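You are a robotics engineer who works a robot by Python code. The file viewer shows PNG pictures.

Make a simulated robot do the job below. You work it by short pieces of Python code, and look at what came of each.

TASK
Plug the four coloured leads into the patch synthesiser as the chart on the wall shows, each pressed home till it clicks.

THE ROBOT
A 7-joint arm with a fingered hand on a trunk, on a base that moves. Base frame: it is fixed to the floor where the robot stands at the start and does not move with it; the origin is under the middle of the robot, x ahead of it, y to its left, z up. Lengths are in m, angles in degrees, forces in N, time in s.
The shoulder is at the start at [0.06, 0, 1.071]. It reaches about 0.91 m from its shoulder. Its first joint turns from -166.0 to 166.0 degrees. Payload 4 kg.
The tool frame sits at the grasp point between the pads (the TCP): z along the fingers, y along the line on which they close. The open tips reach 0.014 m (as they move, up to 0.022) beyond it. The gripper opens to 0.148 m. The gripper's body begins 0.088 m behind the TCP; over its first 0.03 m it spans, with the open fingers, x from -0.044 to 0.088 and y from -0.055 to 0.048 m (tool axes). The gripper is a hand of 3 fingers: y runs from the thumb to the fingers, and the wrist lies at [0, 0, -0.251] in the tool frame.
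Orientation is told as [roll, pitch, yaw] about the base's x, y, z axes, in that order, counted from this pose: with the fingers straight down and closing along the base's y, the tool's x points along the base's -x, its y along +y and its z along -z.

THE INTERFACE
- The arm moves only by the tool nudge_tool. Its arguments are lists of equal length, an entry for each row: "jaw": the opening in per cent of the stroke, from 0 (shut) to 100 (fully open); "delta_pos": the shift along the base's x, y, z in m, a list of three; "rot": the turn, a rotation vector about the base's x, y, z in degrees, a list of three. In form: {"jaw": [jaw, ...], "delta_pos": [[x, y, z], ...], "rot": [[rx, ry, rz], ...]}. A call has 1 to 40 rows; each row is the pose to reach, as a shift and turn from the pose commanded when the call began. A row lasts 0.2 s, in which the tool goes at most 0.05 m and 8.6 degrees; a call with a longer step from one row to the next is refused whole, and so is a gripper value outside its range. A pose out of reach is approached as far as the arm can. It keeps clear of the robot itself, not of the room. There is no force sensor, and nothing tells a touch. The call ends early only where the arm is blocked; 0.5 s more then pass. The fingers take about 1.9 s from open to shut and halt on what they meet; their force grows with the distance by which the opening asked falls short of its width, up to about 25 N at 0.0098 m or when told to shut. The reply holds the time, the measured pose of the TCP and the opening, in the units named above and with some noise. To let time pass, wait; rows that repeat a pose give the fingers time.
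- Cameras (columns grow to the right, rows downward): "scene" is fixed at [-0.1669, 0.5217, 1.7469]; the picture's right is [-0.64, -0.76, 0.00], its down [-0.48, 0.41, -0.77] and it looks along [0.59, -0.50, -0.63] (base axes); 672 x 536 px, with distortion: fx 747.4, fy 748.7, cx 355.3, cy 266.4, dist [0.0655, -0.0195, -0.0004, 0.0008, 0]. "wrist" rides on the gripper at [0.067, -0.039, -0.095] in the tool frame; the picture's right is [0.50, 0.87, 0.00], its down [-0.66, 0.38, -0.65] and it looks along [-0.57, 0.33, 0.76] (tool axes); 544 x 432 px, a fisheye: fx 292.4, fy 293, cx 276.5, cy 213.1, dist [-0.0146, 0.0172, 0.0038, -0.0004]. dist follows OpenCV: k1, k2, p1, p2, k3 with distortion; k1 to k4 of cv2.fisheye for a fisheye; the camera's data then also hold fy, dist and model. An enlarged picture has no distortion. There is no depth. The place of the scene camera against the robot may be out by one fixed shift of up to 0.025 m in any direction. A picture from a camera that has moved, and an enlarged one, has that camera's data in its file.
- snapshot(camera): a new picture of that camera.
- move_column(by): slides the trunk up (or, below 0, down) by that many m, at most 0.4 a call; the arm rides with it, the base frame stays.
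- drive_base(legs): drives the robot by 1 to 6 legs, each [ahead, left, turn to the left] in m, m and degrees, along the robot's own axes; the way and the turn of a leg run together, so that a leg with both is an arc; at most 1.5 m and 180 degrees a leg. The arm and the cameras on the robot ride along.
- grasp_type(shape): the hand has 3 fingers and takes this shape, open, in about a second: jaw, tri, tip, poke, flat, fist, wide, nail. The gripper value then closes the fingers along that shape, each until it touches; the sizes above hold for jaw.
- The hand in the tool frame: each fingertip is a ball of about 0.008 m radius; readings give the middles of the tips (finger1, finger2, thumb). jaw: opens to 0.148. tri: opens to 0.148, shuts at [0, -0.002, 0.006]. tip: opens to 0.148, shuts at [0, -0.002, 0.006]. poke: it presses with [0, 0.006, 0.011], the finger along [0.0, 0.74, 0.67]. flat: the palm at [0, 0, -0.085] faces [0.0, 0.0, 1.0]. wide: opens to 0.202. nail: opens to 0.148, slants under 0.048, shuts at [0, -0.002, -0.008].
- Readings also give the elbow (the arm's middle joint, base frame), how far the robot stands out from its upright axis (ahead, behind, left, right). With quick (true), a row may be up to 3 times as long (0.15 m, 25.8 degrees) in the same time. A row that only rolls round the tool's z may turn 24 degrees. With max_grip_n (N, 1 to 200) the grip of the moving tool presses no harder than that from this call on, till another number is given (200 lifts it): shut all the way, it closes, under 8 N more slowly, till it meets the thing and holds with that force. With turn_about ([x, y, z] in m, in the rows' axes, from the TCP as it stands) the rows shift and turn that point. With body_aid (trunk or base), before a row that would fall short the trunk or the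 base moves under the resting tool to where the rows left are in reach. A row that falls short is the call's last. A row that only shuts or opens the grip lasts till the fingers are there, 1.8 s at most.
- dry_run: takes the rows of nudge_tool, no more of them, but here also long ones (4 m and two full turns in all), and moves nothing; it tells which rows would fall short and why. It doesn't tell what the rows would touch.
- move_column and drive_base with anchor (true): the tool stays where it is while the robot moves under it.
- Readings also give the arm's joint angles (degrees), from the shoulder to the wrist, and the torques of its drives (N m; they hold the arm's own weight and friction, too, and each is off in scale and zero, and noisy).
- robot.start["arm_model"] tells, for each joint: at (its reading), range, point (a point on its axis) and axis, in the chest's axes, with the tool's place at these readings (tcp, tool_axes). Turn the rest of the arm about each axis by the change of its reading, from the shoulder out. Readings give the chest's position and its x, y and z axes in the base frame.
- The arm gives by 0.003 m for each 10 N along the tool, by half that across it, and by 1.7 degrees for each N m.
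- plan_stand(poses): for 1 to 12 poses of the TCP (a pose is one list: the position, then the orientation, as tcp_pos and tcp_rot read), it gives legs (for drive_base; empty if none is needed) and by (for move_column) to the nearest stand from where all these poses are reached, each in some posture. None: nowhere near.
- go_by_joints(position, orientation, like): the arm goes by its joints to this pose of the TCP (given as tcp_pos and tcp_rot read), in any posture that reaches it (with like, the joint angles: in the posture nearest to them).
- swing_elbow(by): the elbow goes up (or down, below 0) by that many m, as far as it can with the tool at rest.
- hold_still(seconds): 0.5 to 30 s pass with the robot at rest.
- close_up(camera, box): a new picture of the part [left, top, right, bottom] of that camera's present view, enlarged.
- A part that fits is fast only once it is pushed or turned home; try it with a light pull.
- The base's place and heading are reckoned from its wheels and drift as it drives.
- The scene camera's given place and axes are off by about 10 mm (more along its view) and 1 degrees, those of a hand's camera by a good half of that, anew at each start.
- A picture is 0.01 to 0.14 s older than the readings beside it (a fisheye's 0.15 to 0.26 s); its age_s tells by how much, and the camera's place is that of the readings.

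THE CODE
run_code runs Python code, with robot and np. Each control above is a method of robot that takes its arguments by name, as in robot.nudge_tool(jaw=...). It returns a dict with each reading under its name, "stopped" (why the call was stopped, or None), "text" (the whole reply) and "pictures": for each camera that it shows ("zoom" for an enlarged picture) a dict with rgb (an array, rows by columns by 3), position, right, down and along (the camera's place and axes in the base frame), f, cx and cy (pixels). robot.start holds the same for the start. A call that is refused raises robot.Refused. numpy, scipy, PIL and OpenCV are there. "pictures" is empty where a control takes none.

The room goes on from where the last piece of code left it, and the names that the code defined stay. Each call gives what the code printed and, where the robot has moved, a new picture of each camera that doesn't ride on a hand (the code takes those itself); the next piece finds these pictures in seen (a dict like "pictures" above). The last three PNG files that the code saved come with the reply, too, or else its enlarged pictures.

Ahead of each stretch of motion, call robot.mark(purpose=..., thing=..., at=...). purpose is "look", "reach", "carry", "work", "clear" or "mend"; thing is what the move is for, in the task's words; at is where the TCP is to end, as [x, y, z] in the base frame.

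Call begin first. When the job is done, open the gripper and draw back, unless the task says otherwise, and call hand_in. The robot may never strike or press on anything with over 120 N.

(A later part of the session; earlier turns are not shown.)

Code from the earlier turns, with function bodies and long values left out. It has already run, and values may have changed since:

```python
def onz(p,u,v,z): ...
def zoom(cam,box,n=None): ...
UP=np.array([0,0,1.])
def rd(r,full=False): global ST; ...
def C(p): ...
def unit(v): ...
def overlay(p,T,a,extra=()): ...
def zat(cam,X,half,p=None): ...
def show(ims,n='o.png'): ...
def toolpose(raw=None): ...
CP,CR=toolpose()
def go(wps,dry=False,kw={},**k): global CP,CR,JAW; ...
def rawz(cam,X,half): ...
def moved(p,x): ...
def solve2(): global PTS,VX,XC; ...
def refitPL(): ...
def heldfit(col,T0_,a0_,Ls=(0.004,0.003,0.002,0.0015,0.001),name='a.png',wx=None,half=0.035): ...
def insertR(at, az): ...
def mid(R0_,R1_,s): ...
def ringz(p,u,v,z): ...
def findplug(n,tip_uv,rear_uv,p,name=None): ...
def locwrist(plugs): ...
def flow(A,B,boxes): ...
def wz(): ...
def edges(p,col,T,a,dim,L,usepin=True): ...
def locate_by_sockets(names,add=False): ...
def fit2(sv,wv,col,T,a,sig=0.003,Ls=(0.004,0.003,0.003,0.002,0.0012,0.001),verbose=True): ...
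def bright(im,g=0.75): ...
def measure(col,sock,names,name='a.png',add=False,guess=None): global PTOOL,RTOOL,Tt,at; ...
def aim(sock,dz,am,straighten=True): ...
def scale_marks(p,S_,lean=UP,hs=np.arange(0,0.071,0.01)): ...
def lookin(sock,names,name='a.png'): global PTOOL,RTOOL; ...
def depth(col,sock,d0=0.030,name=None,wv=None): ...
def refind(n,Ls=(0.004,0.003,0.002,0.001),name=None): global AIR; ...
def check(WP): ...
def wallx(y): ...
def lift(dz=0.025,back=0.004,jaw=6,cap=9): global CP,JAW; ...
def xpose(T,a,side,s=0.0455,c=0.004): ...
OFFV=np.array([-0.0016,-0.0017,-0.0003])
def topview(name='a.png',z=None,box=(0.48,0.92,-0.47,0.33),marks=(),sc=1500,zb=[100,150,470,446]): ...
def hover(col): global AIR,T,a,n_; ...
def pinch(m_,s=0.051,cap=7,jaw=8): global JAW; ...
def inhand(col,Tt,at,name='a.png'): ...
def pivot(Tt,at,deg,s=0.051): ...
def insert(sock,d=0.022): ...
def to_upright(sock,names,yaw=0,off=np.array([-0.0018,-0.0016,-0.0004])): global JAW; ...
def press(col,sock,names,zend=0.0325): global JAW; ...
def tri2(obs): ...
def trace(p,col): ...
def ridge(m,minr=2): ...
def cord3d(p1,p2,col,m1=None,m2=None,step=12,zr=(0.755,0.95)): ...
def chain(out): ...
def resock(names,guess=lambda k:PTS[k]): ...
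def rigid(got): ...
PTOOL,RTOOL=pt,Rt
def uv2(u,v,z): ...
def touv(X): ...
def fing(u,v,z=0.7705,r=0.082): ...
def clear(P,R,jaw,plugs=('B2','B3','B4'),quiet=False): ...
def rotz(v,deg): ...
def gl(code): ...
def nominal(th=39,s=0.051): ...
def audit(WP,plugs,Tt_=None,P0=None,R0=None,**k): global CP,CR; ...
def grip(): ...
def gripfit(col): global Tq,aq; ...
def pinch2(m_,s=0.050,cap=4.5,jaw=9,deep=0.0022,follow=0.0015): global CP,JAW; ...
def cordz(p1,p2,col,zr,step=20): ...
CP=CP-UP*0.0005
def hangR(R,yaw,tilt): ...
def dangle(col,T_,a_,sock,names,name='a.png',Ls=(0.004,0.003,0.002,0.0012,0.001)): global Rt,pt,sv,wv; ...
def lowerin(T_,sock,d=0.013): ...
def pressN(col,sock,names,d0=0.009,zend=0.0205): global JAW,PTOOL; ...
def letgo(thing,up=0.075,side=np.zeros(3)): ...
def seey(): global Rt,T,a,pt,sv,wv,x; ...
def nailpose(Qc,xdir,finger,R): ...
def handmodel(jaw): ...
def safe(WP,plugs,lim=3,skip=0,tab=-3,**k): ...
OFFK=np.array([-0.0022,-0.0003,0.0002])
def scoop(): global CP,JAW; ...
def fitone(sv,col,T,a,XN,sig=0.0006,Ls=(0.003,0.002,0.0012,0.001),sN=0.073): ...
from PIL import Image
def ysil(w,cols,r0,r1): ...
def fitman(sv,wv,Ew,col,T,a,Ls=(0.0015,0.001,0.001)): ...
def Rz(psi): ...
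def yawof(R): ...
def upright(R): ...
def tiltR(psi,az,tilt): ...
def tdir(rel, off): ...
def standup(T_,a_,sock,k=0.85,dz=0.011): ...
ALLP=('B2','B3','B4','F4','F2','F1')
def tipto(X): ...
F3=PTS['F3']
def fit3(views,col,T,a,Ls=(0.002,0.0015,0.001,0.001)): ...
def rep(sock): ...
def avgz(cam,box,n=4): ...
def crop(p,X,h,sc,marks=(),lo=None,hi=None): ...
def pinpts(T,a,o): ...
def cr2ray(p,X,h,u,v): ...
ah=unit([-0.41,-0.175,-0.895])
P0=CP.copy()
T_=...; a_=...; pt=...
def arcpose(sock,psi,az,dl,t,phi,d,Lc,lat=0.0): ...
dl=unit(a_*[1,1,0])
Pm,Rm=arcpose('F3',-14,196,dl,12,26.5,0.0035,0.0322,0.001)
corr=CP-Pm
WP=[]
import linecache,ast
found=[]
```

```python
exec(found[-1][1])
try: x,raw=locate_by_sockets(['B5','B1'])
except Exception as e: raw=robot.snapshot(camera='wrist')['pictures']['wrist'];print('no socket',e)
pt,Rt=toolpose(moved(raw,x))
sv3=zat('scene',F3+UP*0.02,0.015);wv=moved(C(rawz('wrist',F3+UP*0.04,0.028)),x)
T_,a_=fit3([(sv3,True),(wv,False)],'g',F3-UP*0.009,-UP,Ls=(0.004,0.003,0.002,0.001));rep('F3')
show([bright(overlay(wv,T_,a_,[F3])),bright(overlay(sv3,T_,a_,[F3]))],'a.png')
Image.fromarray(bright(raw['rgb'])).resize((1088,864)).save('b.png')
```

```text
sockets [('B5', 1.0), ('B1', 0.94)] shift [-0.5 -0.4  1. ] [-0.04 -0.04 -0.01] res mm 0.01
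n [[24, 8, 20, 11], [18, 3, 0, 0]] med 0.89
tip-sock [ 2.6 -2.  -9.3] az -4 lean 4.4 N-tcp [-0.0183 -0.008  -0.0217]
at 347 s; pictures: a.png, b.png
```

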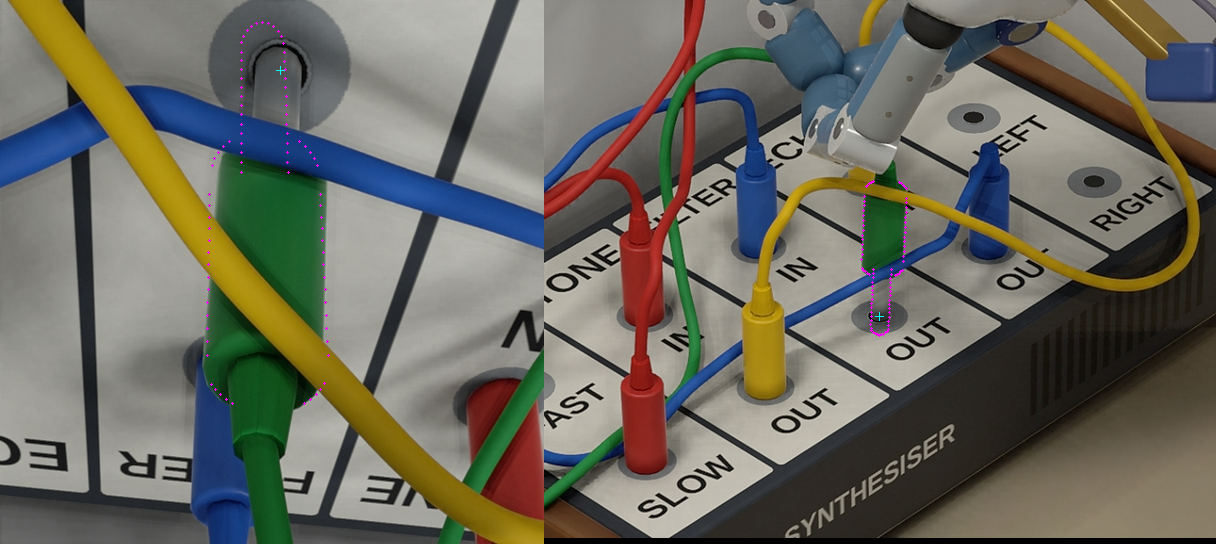

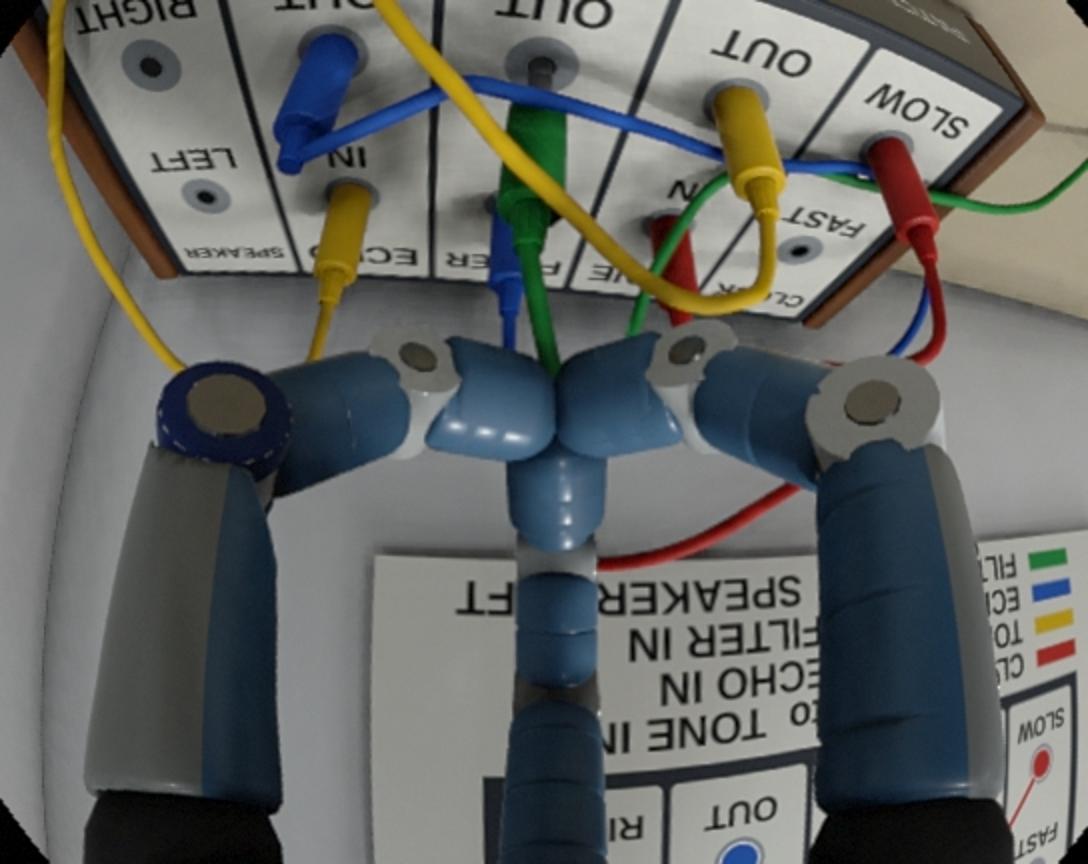

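```python
for col in 'by':
    for uv,c in cord3d(wv,sv3,col,zr=(0.822,0.90),step=22): 
        if 120<uv[0]<420: print(col,uv,[((touv(k)-touv(F3))*1e3).round(1) for k in c])
show([crop(sv3,F3+UP*0.02,70,4,lo=5)[0],crop(moved(C(rawz('wrist',F3+UP*0.018,0.01)),x),F3+UP*0.018,180,280/180,lo=5)[0]],'a.png')
```

```text
b (138, 92) [array([-37.3, -16.4,  57.9])]
b (159, 103) [array([-38.4, -14.8,  60.1])]
b (179, 113) [array([-37.5, -13.3,  59.7]), array([-20.9, -13.2,  38.3]), array([-16.3, -13.1,  32. ])]
b (200, 122) [array([-40.6, -11.8,  64. ]), array([-23.4, -11.2,  42.2]), array([-14. , -10.8,  30. ])]
b (221, 129) [array([-39.9, -10.2,  63.6]), array([-25.2,  -9.3,  44.9]), array([-13.4,  -8.5,  29.8])]
b (243, 135) [array([-42.9,  -8.8,  67.7]), array([-13.8,  -6.1,  30.5])]
b (265, 142) [array([-43. ,  -7.3,  68.1]), array([-12.2,  -3.5,  29. ])]
b (287, 148) [array([-43.8,  -5.9,  69.3]), array([-12. ,  -0.9,  29. ])]
b (309, 155) [array([-48.3,  -5.3,  75.3]), array([-44.2,  -4.5,  70.2]), array([-10.1,   2. ,  27.2])]
b (331, 161) [array([-48.7,  -4.1,  76.1]), array([-44.7,  -3.1,  71.1]), array([-9.1,  4.8, 26.5])]
b (352, 168) [array([-49.3,  -2.9,  77. ]), array([-45.4,  -1.9,  72.1]), array([-7.8,  7.7, 25.6])]
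b (373, 176) [array([-49.6,  -1.7,  77.7]), array([-45.8,  -0.5,  73. ]), array([-39.5,   1.2,  65.3]), array([-7.5, 10.4, 25.8])]
b (394, 183) [array([-50.1,  -0.5,  78.6]), array([-45.7,   0.9,  73.3]), array([-41. ,   2.3,  67.4]), array([-5.6, 13.5, 24. ])]
b (415, 190) [array([-53. ,  -0.3,  82.5]), array([-46.3,   2. ,  74.3]), array([-42.1,   3.5,  69. ]), array([-4.7, 16.5, 23.5])]
b (200, 371) []
b (204, 393) []
b (212, 414) [array([63.2, -3.3,  7.1])]
b (213, 436) [array([59.4, -3.2, 15.2])]
b (215, 458) [array([61.1, -2.6, 18.6])]
b (219, 480) [array([60.1, -1.8, 24.1])]
b (213, 502) [array([60.8, -2.7, 28.5])]
b (230, 517) [array([57.6,  0.2, 33.3])]
b (228, 539) [array([58.2,  0. , 37.5])]
y (121, 117) [array([-21.5, -18.7,  40.7])]
y (134, 136) []
y (147, 155) [array([-20. , -16. ,  43.3])]
y (160, 174) [array([-19.1, -14.7,  44.3])]
y (173, 193) [array([-18. , -13.4,  45.4])]
y (186, 212) [array([-17.1, -11.9,  46.5])]
y (199, 230) [array([-16.2, -10.5,  47.6])]
y (212, 248) [array([-15.3,  -9.1,  49. ])]
y (226, 265) [array([-14.5,  -7.6,  49.9])]
y (240, 282) [array([-13.3,  -6. ,  50.8])]
y (256, 299) []
y (272, 316) [array([-11.8,  -2.4,  53.1])]
y (288, 332) [array([-11.1,  -0.5,  54.3])]
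y (304, 348) [array([-10.3,   1.3,  55.5]), array([43.7, 11.2,  6.3])]
y (320, 364) [array([-9.4,  3.2, 56.5]), array([40.3, 13.3, 12.4])]
y (336, 380) [array([-8.5,  5.1, 57.5]), array([37.5, 15.5, 17.9])]
y (352, 396) [array([-8.,  7., 59.]), array([34.3, 17.4, 23.3])]
y (368, 412) [array([-6.9,  9. , 59.9]), array([30.6, 19.1, 29.3])]
y (384, 428) [array([-6.4, 10.9, 61.4]), array([26.6, 20.4, 35. ])]
y (400, 444) [array([-6.7, 12.6, 63.3]), array([22.8, 21.7, 40.6])]
y (416, 460) [array([-4.5, 15. , 63.7]), array([19.5, 22.9, 45.4])]
at 347 s; pictures: a.png
```

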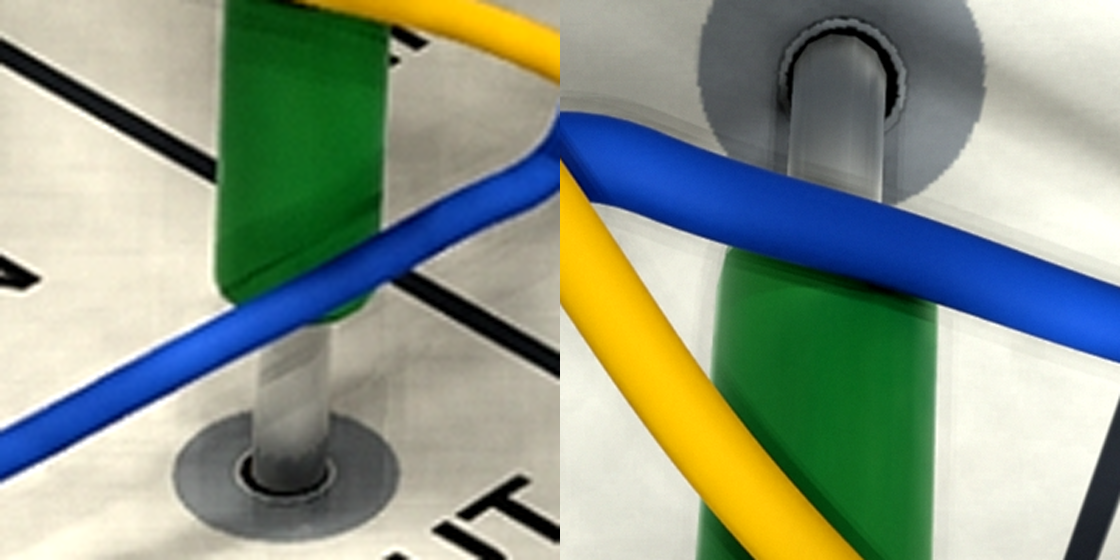

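```python
Ru=Rz(30);Pe=F3+UP*0.092-OFFV
WP=[(CP+UP*0.001+np.array([0.001,0,0]),CR,18,0.004),(CP+UP*0.016,CR,20,0.008),((CP+Pe)/2*[1,1,0]+UP*(CP[2]+0.021),mid(CR,Ru,0.5),20),(Pe,Ru,20)]
if safe(WP,ALLP):
    robot.mark(purpose='reach',thing='green plug in FILTER OUT, to press it home',at=[float(k) for k in Pe])
    go(WP)
    x,raw=locate_by_sockets(['F5','B1','B5']);pt,Rt=toolpose(moved(raw,x));print(pt-F3)
    Image.fromarray(bright(raw['rgb'])).resize((1088,864)).save('b.png')
    sv=zat('scene',F3+UP*0.045,0.09);Image.fromarray(bright(sv['rgb'])).save('a.png')
```

```text
12 rows {'synth': (76, 'th0', 1), 'wall': (69, 'f21', 4), 'table': (133, 'th1', 1), 'B2': (58, 'f20', 11), 'B3': (55, 'f20', 0), 'B4': (61, 'th0', 11), 'F4': (35, 'th0', 1), 'F2': (36, 'f10', 1), 'F1': (72, 'f10', 1)} every row is in reach OK
t 350.3 stop None tcp [0.7714, -0.2737, 0.9084] [0.2, 0.0, 30.4] w 0.0277 q [46.0, 45.7, 36.7, 70.1, -26.4, 72.7, -130.5] tips [[0.019, 0.0111, -0.0079], [-0.0188, 0.0109, -0.0078], [0.0005, -0.0218, -0.0081]]
rows 12 err mm [-0.2  0.5 -0. ] deg [0.2  0.23 0.43] tq [0.5, -16.55, 2.57, -5.79, 0.04, 0.03, 0.03] chest [0.2059, -0.0302, 1.0105]
sockets [('B1', 0.6), ('B5', 1.0)] shift [-1.4 -0.7  0.7] [ 0.02  0.1  -0.06] res mm 0.01
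[-0.0001  0.0014  0.0929]
at 350 s; pictures: scene, b.png, a.png
```

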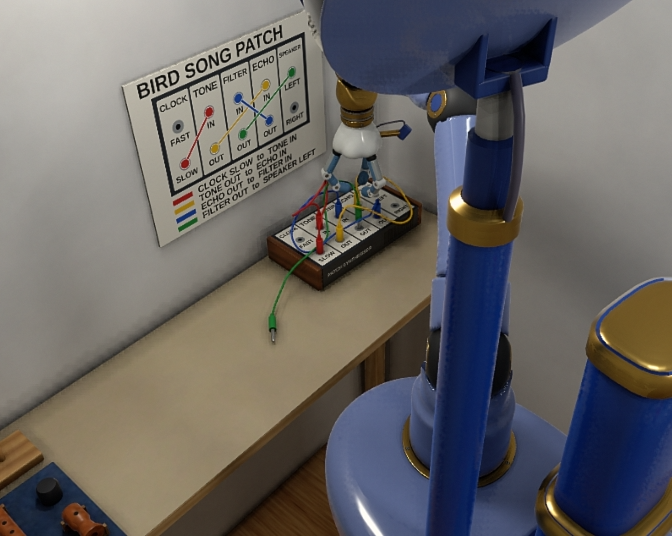

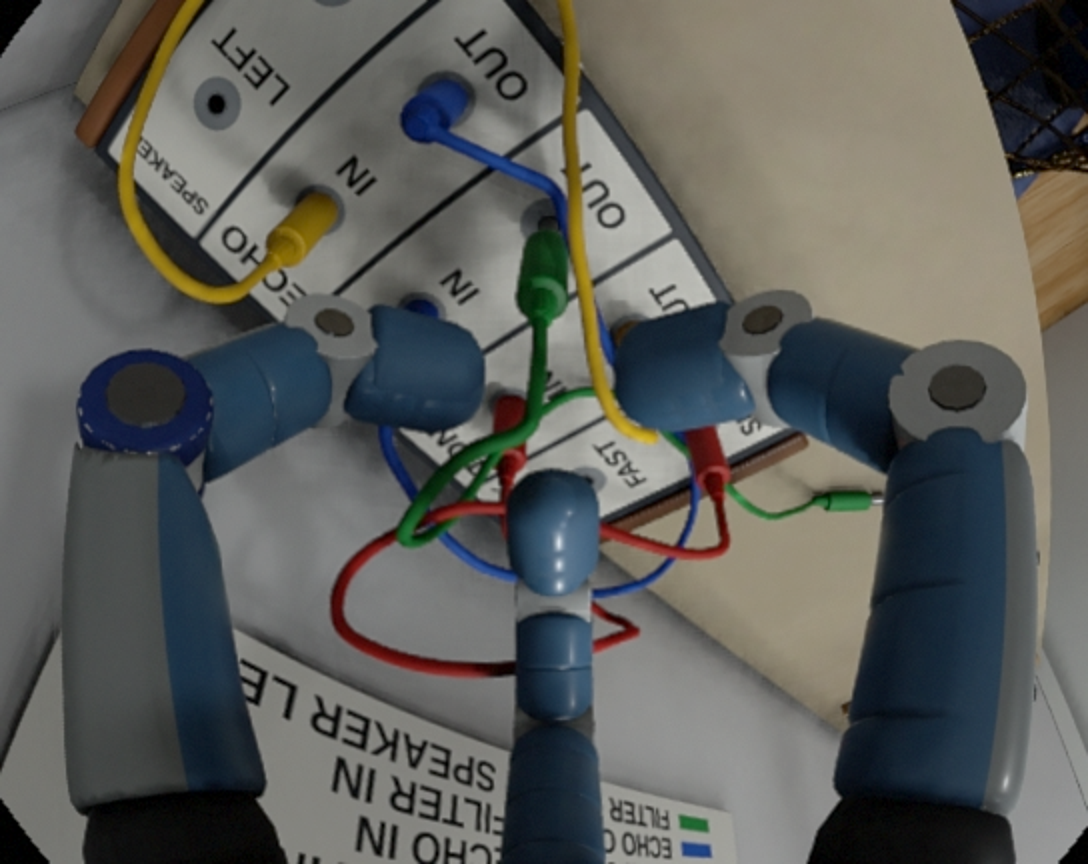

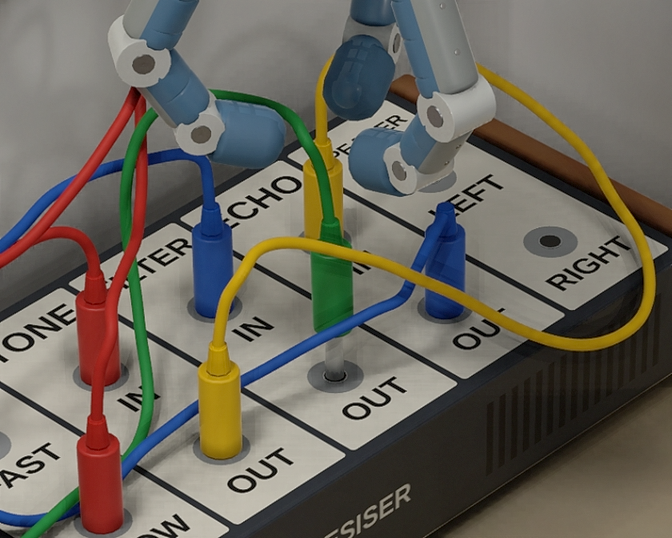

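```python
Rn=Rz(33);d=F3-pt;P1=CP+np.array([d[0],d[1],0]);h0=(pt-F3)[2]
clear(F3+UP*0.027,Rn,4,ALLP)
WP=[(P1-UP*(h0-0.066),Rn,10,0.008),(P1-UP*(h0-0.054),Rn,8,0.005)]
if safe(WP,ALLP):
    robot.mark(purpose='reach',thing='green plug in FILTER OUT, to press it home',at=[float(k) for k in WP[-1][0]])
    go(WP,kw=dict(max_grip_n=12))
    lookin('F3',['B5','F5']);pt=PTOOL.copy()
```

```text
{'synth': (26, 'f10'), 'wall': (87, 'body95'), 'table': (85, 'f11'), 'B2': (19, 'f21'), 'B3': (32, 'f20'), 'B4': (21, 'th1'), 'F4': (10, 'th1'), 'F2': (13, 'f21'), 'F1': (53, 'f21')}
7 rows {'synth': (53, 'f10', 6), 'wall': (83, 'f21', 0), 'table': (112, 'f11', 6), 'B2': (36, 'f21', 5), 'B3': (39, 'f20', 6), 'B4': (37, 'th1', 5), 'F4': (22, 'th0', 6), 'F2': (24, 'f20', 6), 'F1': (65, 'f21', 6)} every row is in reach OK
t 352.1 stop None tcp [0.7718, -0.274, 0.8686] [0.3, 0.0, 33.5] w 0.012 q [47.2, 48.8, 38.0, 72.9, -29.7, 68.3, -131.5] tips [[0.0097, 0.0055, -0.0097], [-0.0104, 0.0065, -0.0099], [0.0004, -0.013, -0.0086]]
rows 7 err mm [-0.8 -1.5 -1.5] deg [0.19 0.2  0.51] tq [-0.26, -16.1, 2.85, -5.35, -0.07, -0.04, 0.06] chest [0.2058, -0.0302, 1.0107]
sockets [('B5', 1.0)] shift [-0.5  0.4 -0.5] [0.04 0.06 0.01] res mm 0.0
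tool-socket [ 0.0002 -0.0007  0.0514] true-cmd [-0.0014 -0.0009 -0.002 ]
at 352 s; pictures: scene, a.png
```

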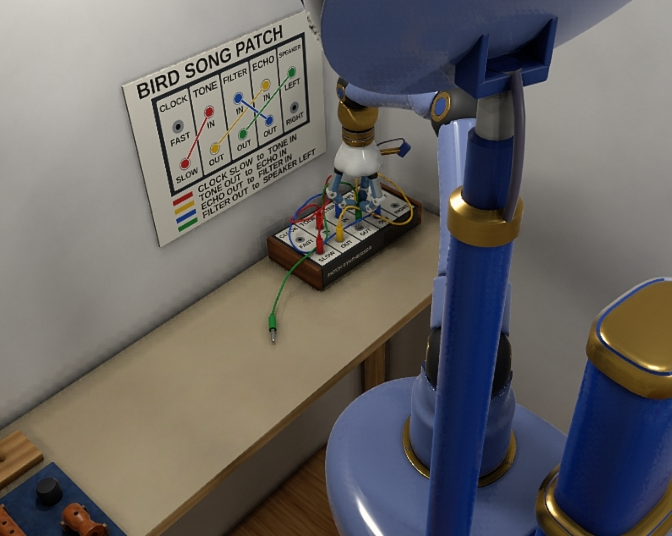

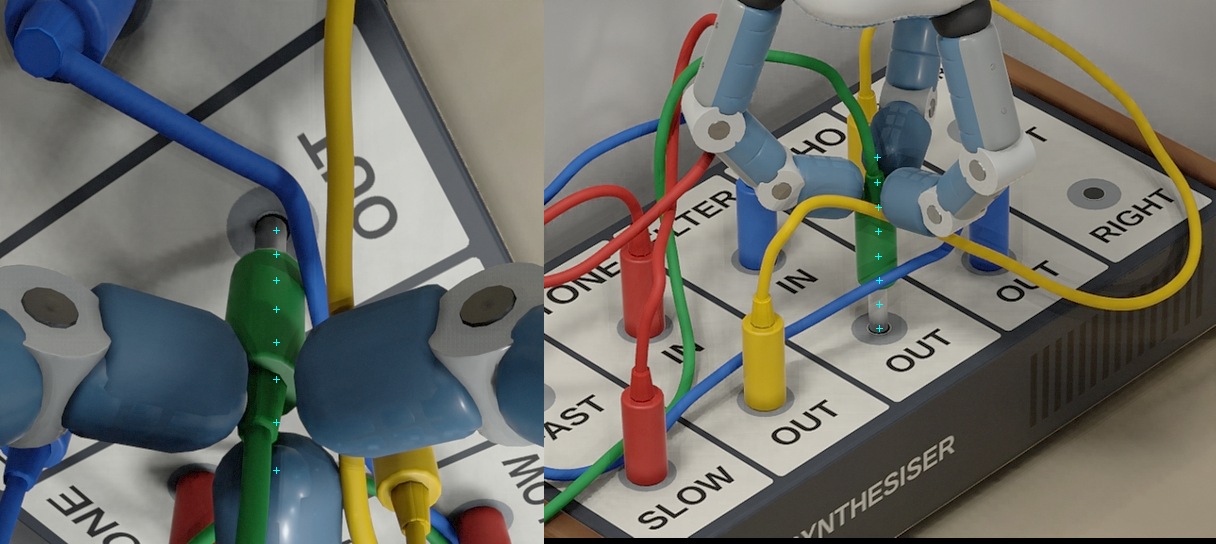

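```python
robot.mark(purpose='work',thing='press green plug home',at=[float(k) for k in F3+UP*0.028])
P1=CP+np.array([0,0.0005,0])
go([(P1-UP*0.0008,CR,4,0.002)],kw=dict(max_grip_n=12));grip();tq0=np.array(ST['joint torques'])
go([(np.array([P1[0],P1[1],0.8365]),CR,4)],v=0.005);grip();print('dtq',np.array(ST['joint torques'])-tq0)
lookin('F3',['B5','F5']);d,im=depth('g','F3');show([im],'b.png')
```

```text
t 353.3 stop None tcp [0.772, -0.274, 0.8685] [0.3, 0.0, 33.5] w 0.007 q [47.2, 48.8, 38.0, 72.9, -29.7, 68.3, -131.5] tips [[0.0071, 0.0043, -0.0112], [-0.0076, 0.0066, -0.0087], [0.0, -0.0098, -0.0094]]
rows 2 err mm [-0.7 -1.9 -0.7] deg [0.19 0.19 0.51] tq [-0.28, -16.07, 2.89, -5.54, -0.06, 0.06, 0.01] chest [0.2058, -0.0302, 1.0107]
w 0.0070 r [ 8.3 10.1  9.8] L 18.1 offset 1.6
t 355.4 stop None tcp [0.7732, -0.2741, 0.8431] [0.0, -0.3, 33.5] w 0.0082 q [46.9, 50.6, 37.0, 74.4, -30.7, 64.9, -130.7] tips [[0.0077, 0.005, -0.0103], [-0.0078, 0.0058, -0.0102], [-0.0002, -0.0095, -0.0098]]
rows 8 err mm [-0.6 -1.2  7.3] deg [ 0.1  -0.1   0.49] tq [0.12, -8.76, 0.56, 0.02, 0.17, 0.42, 0.04] chest [0.2047, -0.0302, 1.0108]
w 0.0082 r [9.2 9.7 9.5] L 17.1 offset 0.4
dtq [ 0.4   7.31 -2.33  5.56  0.23  0.36  0.03]
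sockets [('B5', 1.0)] shift [-0.4  0.  -0.4] [ 0.01  0.04 -0.01] res mm 0.0
tool-socket [ 0.0006 -0.0004  0.0272] true-cmd [-0.001  -0.0011  0.0069]
F3 depth mm 29.70 lo 10 0.03 hi 0 None
at 355 s; pictures: scene, a.png, b.png
```

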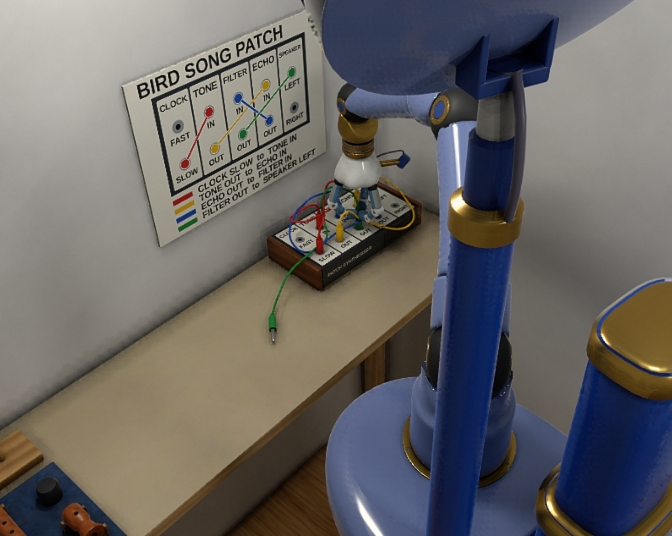

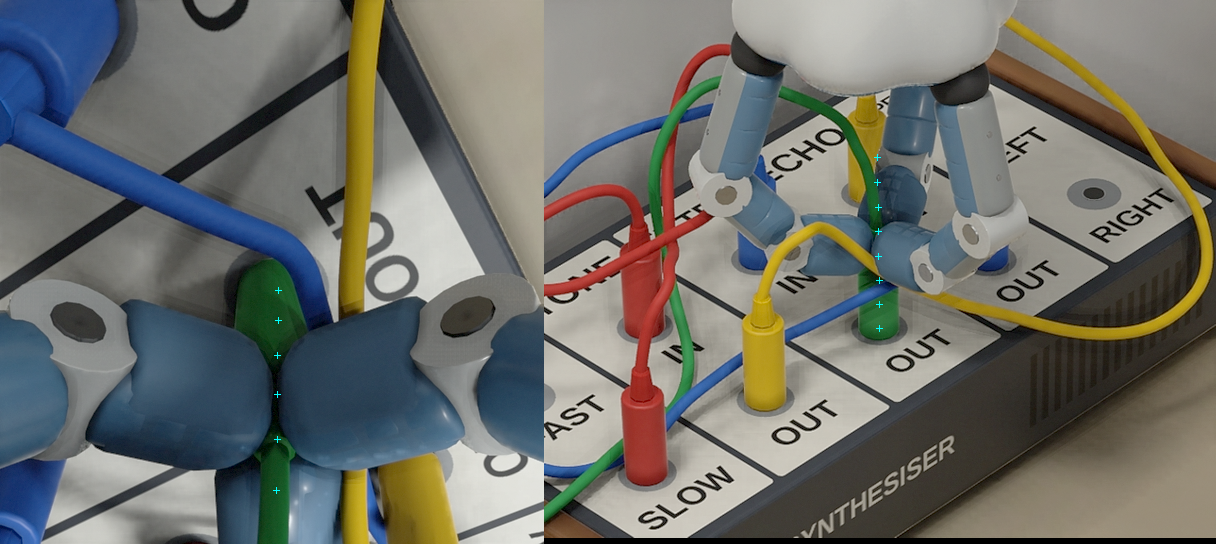

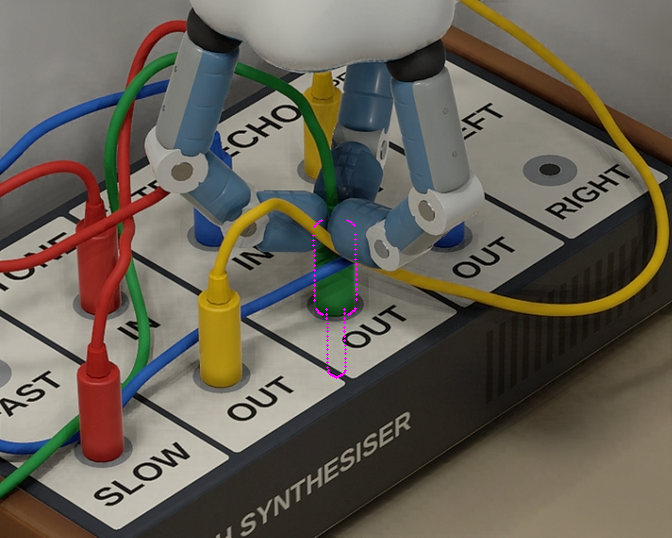

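```python
topview('a.png',box=(0.54,0.82,-0.18,0.12),sc=2800,zb=[215,230,365,350],z=0.766)
sg=zat('scene',np.array([0.68,-0.03,0.768]),0.10);Image.fromarray(bright(sg['rgb'])).save('b.png')
sc_=C(zoom('scene',[350,150,450,230]));Image.fromarray(bright(sc_['rgb'])).save('c.png')
from scipy.integrate import solve_ivp
from scipy.optimize import brentq
def elast(L,t,lam,d=0.04,F=0):
    def shoot(phi):
        # from the plug end back to the nails; th = angle from vertical
        M0=(d*np.sin(phi))/lam**2
        s=solve_ivp(lambda s,y:[y[1],np.sin(y[0])/lam**2,np.sin(y[0]),np.cos(y[0])],[0,L],[phi,M0,0,0],rtol=1e-6);return s.y[:,-1]
    phi=brentq(lambda p:shoot(p)[0]-np.radians(90-t),1e-4,np.radians(90-t));y=shoot(phi)
    return np.degrees(phi).round(1),(y[2]+0.073*np.sin(phi)).round(4),(y[3]+0.073*np.cos(phi)-0.003).round(4)
for lam in (0.03,0.034): print(lam,elast(0.026,0,lam),elast(0.0322,13.5,lam),[(L,elast(L,0,lam),elast(L,10,lam)) for L in (0.045,0.06,0.07,0.08)])
```

```text
0.03 (np.float64(35.4), np.float64(0.0639), np.float64(0.0692)) (np.float64(23.8), np.float64(0.0519), np.float64(0.0853)) [(0.045, (np.float64(18.3), np.float64(0.0536), np.float64(0.0953)), (np.float64(16.1), np.float64(0.0484), np.float64(0.0993))), (0.06, (np.float64(11.0), np.float64(0.049), np.float64(0.1118)), (np.float64(9.7), np.float64(0.0444), np.float64(0.1155))), (0.07, (np.float64(7.9), np.float64(0.0471), np.float64(0.1221)), (np.float64(6.9), np.float64(0.0427), np.float64(0.1257))), (0.08, (np.float64(5.7), np.float64(0.0458), np.float64(0.1323)), (np.float64(5.0), np.float64(0.0415), np.float64(0.1359)))]
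0.034 (np.float64(42.0), np.float64(0.0714), np.float64(0.0625)) (np.float64(28.9), np.float64(0.059), np.float64(0.0812)) [(0.045, (np.float64(23.5), np.float64(0.0619), np.float64(0.0911)), (np.float64(20.6), np.float64(0.0559), np.float64(0.096))), (0.06, (np.float64(15.0), np.float64(0.0569), np.float64(0.1085)), (np.float64(13.2), np.float64(0.0515), np.float64(0.1129))), (0.07, (np.float64(11.2), np.float64(0.0546), np.float64(0.1193)), (np.float64(9.8), np.float64(0.0495), np.float64(0.1235))), (0.08, (np.float64(8.3), np.float64(0.0529), np.float64(0.1297)), (np.float64(7.3), np.float64(0.048), np.float64(0.1338)))]
at 355 s; pictures: a.png, b.png, c.png
```

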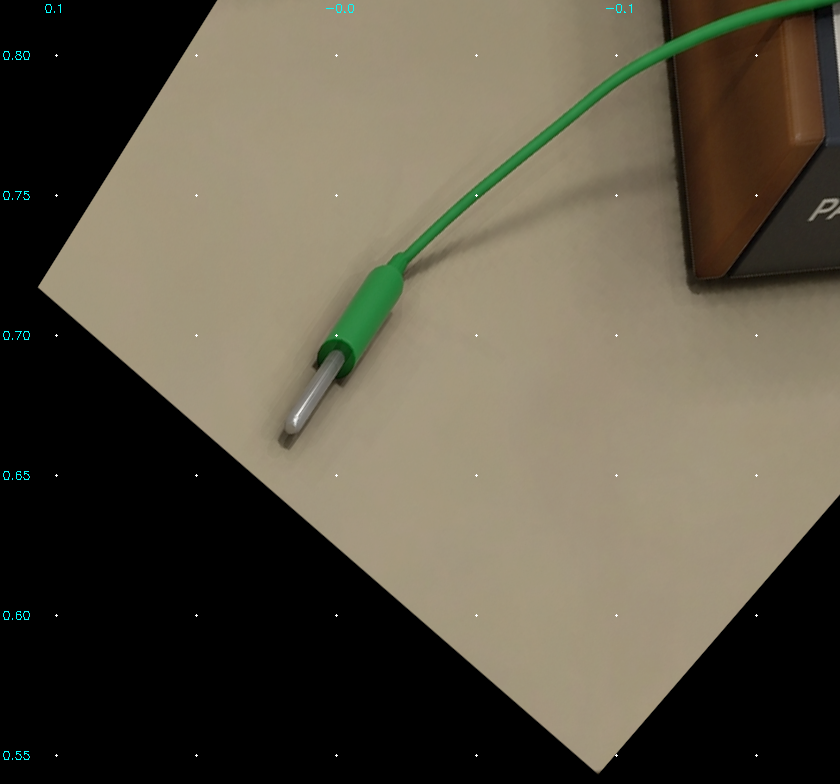

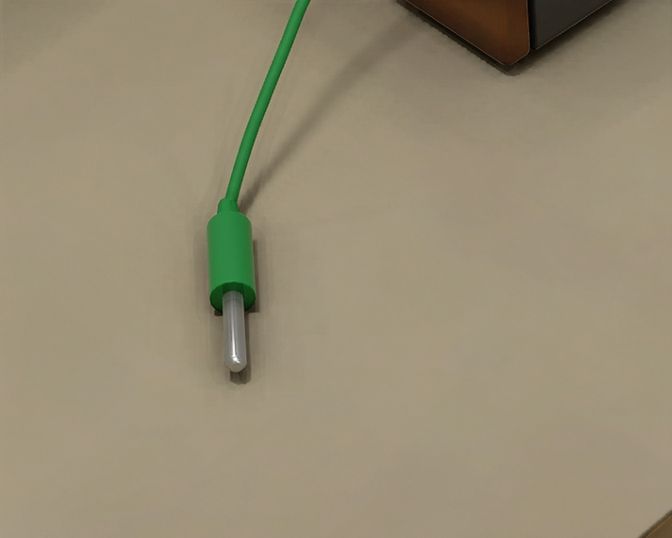

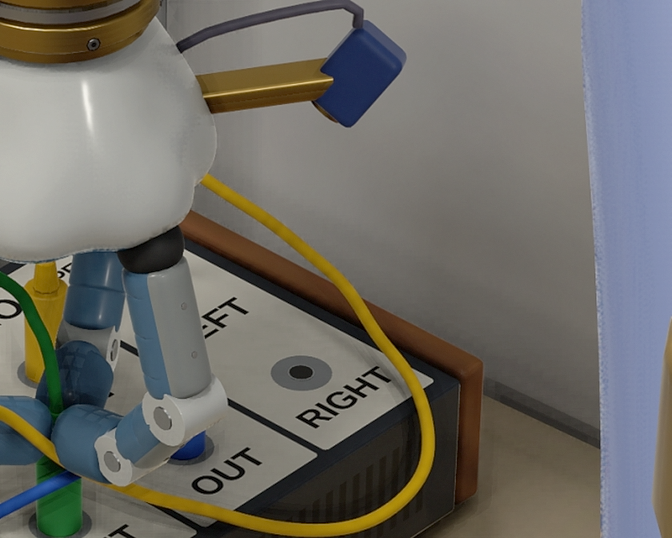

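```python
Pa=np.array([0.715,-0.085,0.915])
WP=[(CP+UP*0.009,CR,10,0.004),(CP+UP*0.016,CR,20,0.006),(CP+UP*0.062+np.array([-0.003,-0.001,0]),CR,20,0.028),(np.array([0.715,-0.262,0.935]),Rz(20),20,0.035),(np.array([0.69,-0.17,0.935]),Rz(-8),17,0.035),(Pa,Rz(-35),15,0.035)]
if safe(WP,ALLP,tab=-9):
    robot.mark(purpose='reach',thing='free green plug (by its cord)',at=[float(k) for k in Pa])
    go(WP)
    try: x,raw=locate_by_sockets(['B1','B5','F5'])
    except Exception as e: x=np.zeros(6);raw=robot.snapshot(camera='wrist')['pictures']['wrist']
    Image.fromarray(bright(raw['rgb'])).resize((1088,864)).save('b.png')
    wv=moved(C(rawz('wrist',np.array([0.745,-0.055,0.79]),0.06)),x);sv=zat('scene',np.array([0.745,-0.055,0.79]),0.06)
    show([bright(wv['rgb']),bright(sv['rgb'])],'a.png')
    for uv,c in cord3d(wv,sv,'g',zr=(0.758,0.85),step=20): print(uv,c)
    depth('g','F3')
```

```text
15 rows {'synth': (21, 'f10', 0), 'wall': (85, 'f21', 3), 'table': (80, 'f11', 0), 'B2': (16, 'f21', 0), 'B3': (32, 'f20', 0), 'B4': (19, 'th1', 0), 'F4': (8, 'th1', 0), 'F2': (12, 'f21', 0), 'F1': (52, 'f21', 0)} every row is in reach OK
t 358.9 stop None tcp [0.7135, -0.085, 0.9159] [0.3, -0.1, -34.8] w 0.0223 q [31.2, 24.6, 30.8, 100.8, -14.1, 58.4, -50.5] tips [[0.0159, 0.0105, -0.0077], [-0.0163, 0.0087, -0.0084], [-0.0001, -0.0198, -0.0085]]
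rows 15 err mm [-0.5 -0.3  0.9] deg [ 0.3  -0.16  0.22] tq [0.56, -11.72, 1.78, -5.53, 0.1, -0.01, 0.0] chest [0.2055, -0.0318, 1.0106]
sockets [('B1', 1.0), ('F5', 1.0)] shift [-0.7 -0.3 -1.1] [-0.33  0.22  0.38] res mm 0.04
(478, 14) [array([ 0.6886, -0.0036,  0.7688])]
(475, 34) [array([ 0.6923, -0.0039,  0.7697])]
(507, 35) [array([ 0.6908, -0.0006,  0.7806]), array([0.694 , 0.0045, 0.7662])]
(496, 53) [array([ 0.6941, -0.0023,  0.7808])]
(469, 54) [array([ 0.6961, -0.0049,  0.7705])]
(462, 73) [array([ 0.6998, -0.006 ,  0.7706])]
(450, 89) [array([ 0.7034, -0.0077,  0.7689]), array([ 0.7058, -0.0049,  0.7591])]
(439, 106) [array([ 0.7069, -0.0098,  0.7689])]
(427, 123) [array([ 0.7097, -0.0128,  0.7713]), array([ 0.7121, -0.0105,  0.763 ])]
(398, 137) []
(420, 148) [array([ 0.7138, -0.015 ,  0.7759]), array([ 0.7163, -0.0128,  0.7674])]
(401, 157) [array([ 0.7177, -0.0174,  0.7686]), array([ 0.7194, -0.016 ,  0.7627])]
(390, 174) [array([ 0.7215, -0.0197,  0.7683]), array([ 0.7247, -0.0174,  0.7585])]
(377, 190) [array([ 0.7243, -0.0231,  0.7706])]
(364, 206) [array([ 0.726 , -0.0271,  0.7758])]
(350, 221) [array([ 0.7283, -0.0309,  0.7787])]
(336, 236) [array([ 0.7296, -0.0351,  0.7841]), array([ 0.7318, -0.034 ,  0.7782])]
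(321, 251) [array([ 0.7315, -0.0391,  0.7875]), array([ 0.7339, -0.0381,  0.7815])]
(306, 265) [array([ 0.7325, -0.0434,  0.7927]), array([ 0.7348, -0.0425,  0.787 ])]
(291, 279) [array([ 0.7344, -0.0472,  0.7954]), array([ 0.7368, -0.0464,  0.7897])]
(275, 293) [array([ 0.7364, -0.0512,  0.798 ]), array([ 0.739 , -0.0505,  0.7921])]
(259, 307) [array([ 0.7385, -0.0552,  0.8001]), array([ 0.7411, -0.0546,  0.7945])]
(243, 321) [array([ 0.7176, -0.0635,  0.85  ]), array([ 0.7404, -0.0592,  0.8027]), array([ 0.7429, -0.0588,  0.7972]), array([ 0.7457, -0.0583,  0.7915])]
(228, 335) [array([ 0.7221, -0.066 ,  0.8458]), array([ 0.725 , -0.0655,  0.8401]), array([ 0.7427, -0.0629,  0.8044]), array([ 0.7458, -0.0625,  0.7981])]
(212, 349) [array([ 0.7294, -0.0686,  0.8365]), array([ 0.7323, -0.0682,  0.8311]), array([ 0.7452, -0.0668,  0.8059]), array([ 0.7481, -0.0666,  0.8001])]
(197, 363) [array([ 0.7381, -0.0713,  0.8254]), array([ 0.7412, -0.071 ,  0.8197]), array([ 0.7444, -0.0708,  0.8137]), array([ 0.7474, -0.0706,  0.8082]), array([ 0.7504, -0.0705,  0.8022])]
(181, 376) [array([ 0.7461, -0.0747,  0.8159]), array([ 0.7492, -0.0746,  0.8102]), array([ 0.7524, -0.0745,  0.8044])]
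(163, 388) [array([ 0.7514, -0.0791,  0.8112]), array([ 0.7545, -0.079 ,  0.8058]), array([ 0.7579, -0.0791,  0.7999]), array([ 0.7608, -0.0791,  0.7946])]
(145, 398) [array([ 0.7523, -0.0834,  0.8135]), array([ 0.7556, -0.0835,  0.808 ]), array([ 0.773 , -0.0844,  0.7777]), array([ 0.7762, -0.0846,  0.7721]), array([ 0.7791, -0.0849,  0.7667])]
(126, 408) [array([ 0.7537, -0.0881,  0.815 ])]
(107, 417) [array([ 0.7551, -0.0927,  0.8161])]
(87, 426) [array([ 0.7561, -0.0975,  0.8178])]
(68, 434) [array([ 0.7575, -0.1022,  0.8184])]
(49, 441) [array([ 0.7589, -0.1069,  0.8187])]
(27, 448) [array([ 0.7596, -0.1122,  0.8199])]
F3 depth mm 29.61 lo 10 0.01 hi 10 -0.1
at 359 s; pictures: scene, b.png, a.png
```

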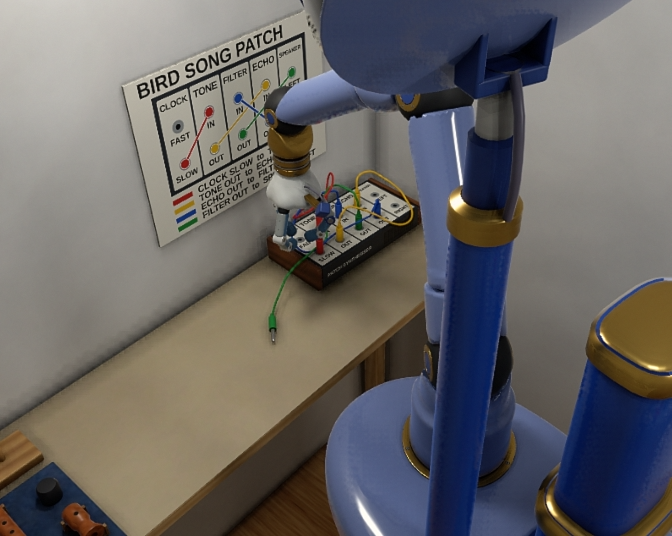

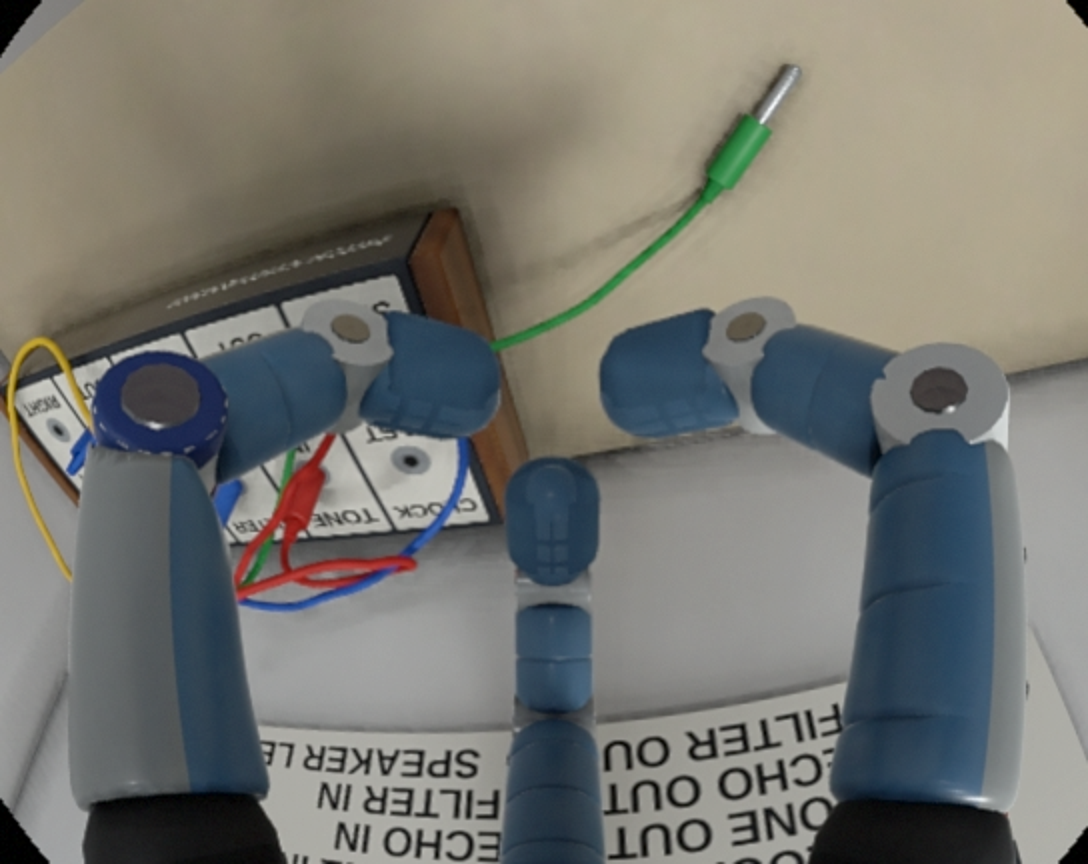

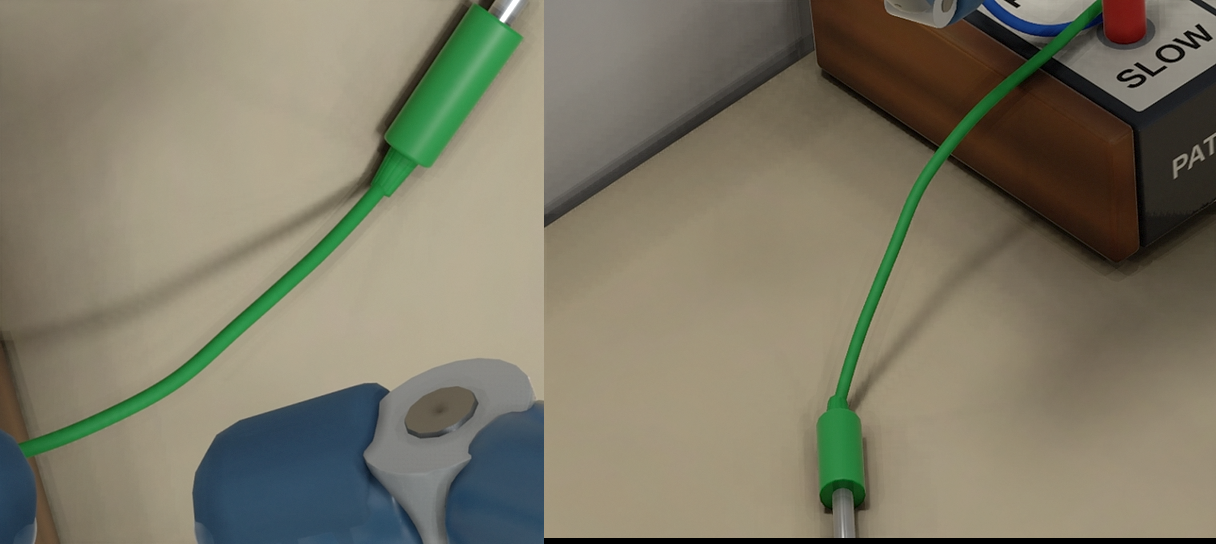

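```python
sw=[onz(sc_,u,v,0.761) for u,v in [(492,384),(598,432)]];print(sw)
Qc=np.array([0.7425,-0.0605,0.8005]);psi=-182;Rg=tiltR(psi,118,18);xd=Rg@unit([-0.866,0.5,0]);print(xd)
Pn_=Qc+Rg[:,2]*0.015-xd*0.004;Pg=Pn_-OFFK;clear(Pn_,Rg,15,ALLP+('F3',));ALLP=ALLP+('F3',)
WP=[(np.array([0.72,-0.06,0.895]),tiltR(-95,118,5),15),(Pg-Rg[:,2]*0.05,tiltR(-165,118,15),15),(Pg-Rg[:,2]*0.026,Rg,15,0.012)]
if safe(WP,ALLP,wdeg=8):
    robot.mark(purpose='reach',thing='free green plug (by its cord)',at=[float(k) for k in Pg])
    go(WP,wdeg=8);pt,Rt=toolpose()
    w=robot.snapshot(camera='wrist')['pictures']['wrist'];Image.fromarray(bright(w['rgb'])).resize((1088,864)).save('b.png')
    wv=C(rawz('wrist',Qc,0.045));sv=zat('scene',Qc,0.05)
    show([bright(wv['rgb']),bright(sv['rgb'])],'a.png')
    for uv,c in cord3d(wv,sv,'g',zr=(0.758,0.83),step=24): print(uv,c,[(Rt.T@(k-pt)).round(4) for k in c])
```

```text
[array([ 0.7927, -0.4793,  0.761 ]), array([ 0.7506, -0.4863,  0.761 ])]
[-0.8829 -0.4695  0.    ]
{'synth': (32, 'f11'), 'wall': (37, 'cam'), 'table': (17, 'th1'), 'B2': (120, 'f11'), 'B3': (173, 'f11'), 'B4': (227, 'f11'), 'F4': (229, 'f11'), 'F2': (123, 'f11'), 'F1': (72, 'f11'), 'F3': (176, 'f11')}
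20 rows {'synth': (44, 'f10', 19), 'wall': (39, 'cam', 19), 'table': (42, 'th1', 19), 'B2': (127, 'f11', 19), 'B3': (180, 'f21', 6), 'B4': (227, 'f21', 6), 'F4': (216, 'f21', 8), 'F2': (119, 'f21', 9), 'F1': (75, 'f21', 10), 'F3': (166, 'f21', 8)} every row is in reach OK
t 363.4 stop None tcp [0.7456, -0.055, 0.8116] [16.1, 8.8, 179.8] w 0.0222 q [-13.8, 32.9, -10.1, 108.0, -20.6, 34.2, 113.6] tips [[0.0159, 0.0105, -0.0077], [-0.0163, 0.0087, -0.0084], [-0.0001, -0.0198, -0.0085]]
rows 20 err mm [ 0.5 -0.2  0.4] deg [-0.41 -0.01  0.57] tq [0.24, -13.07, -1.17, -5.25, -0.05, -0.11, 0.01] chest [0.2057, -0.0317, 1.0106]
(230, 248) [array([ 0.742 , -0.0542,  0.7916])] [array([-0.0081, -0.0064,  0.0175])]
(253, 255) [array([ 0.7432, -0.0577,  0.7946])] [array([-0.0065, -0.0023,  0.0158])]
(277, 259) [array([ 0.7449, -0.0612,  0.7969])] [array([-0.0044,  0.0016,  0.0148])]
(301, 262) [array([ 0.7469, -0.0644,  0.7996])] [array([-0.002 ,  0.0054,  0.0134])]
(325, 265) [] []
at 363 s; pictures: scene, b.png, a.png
```

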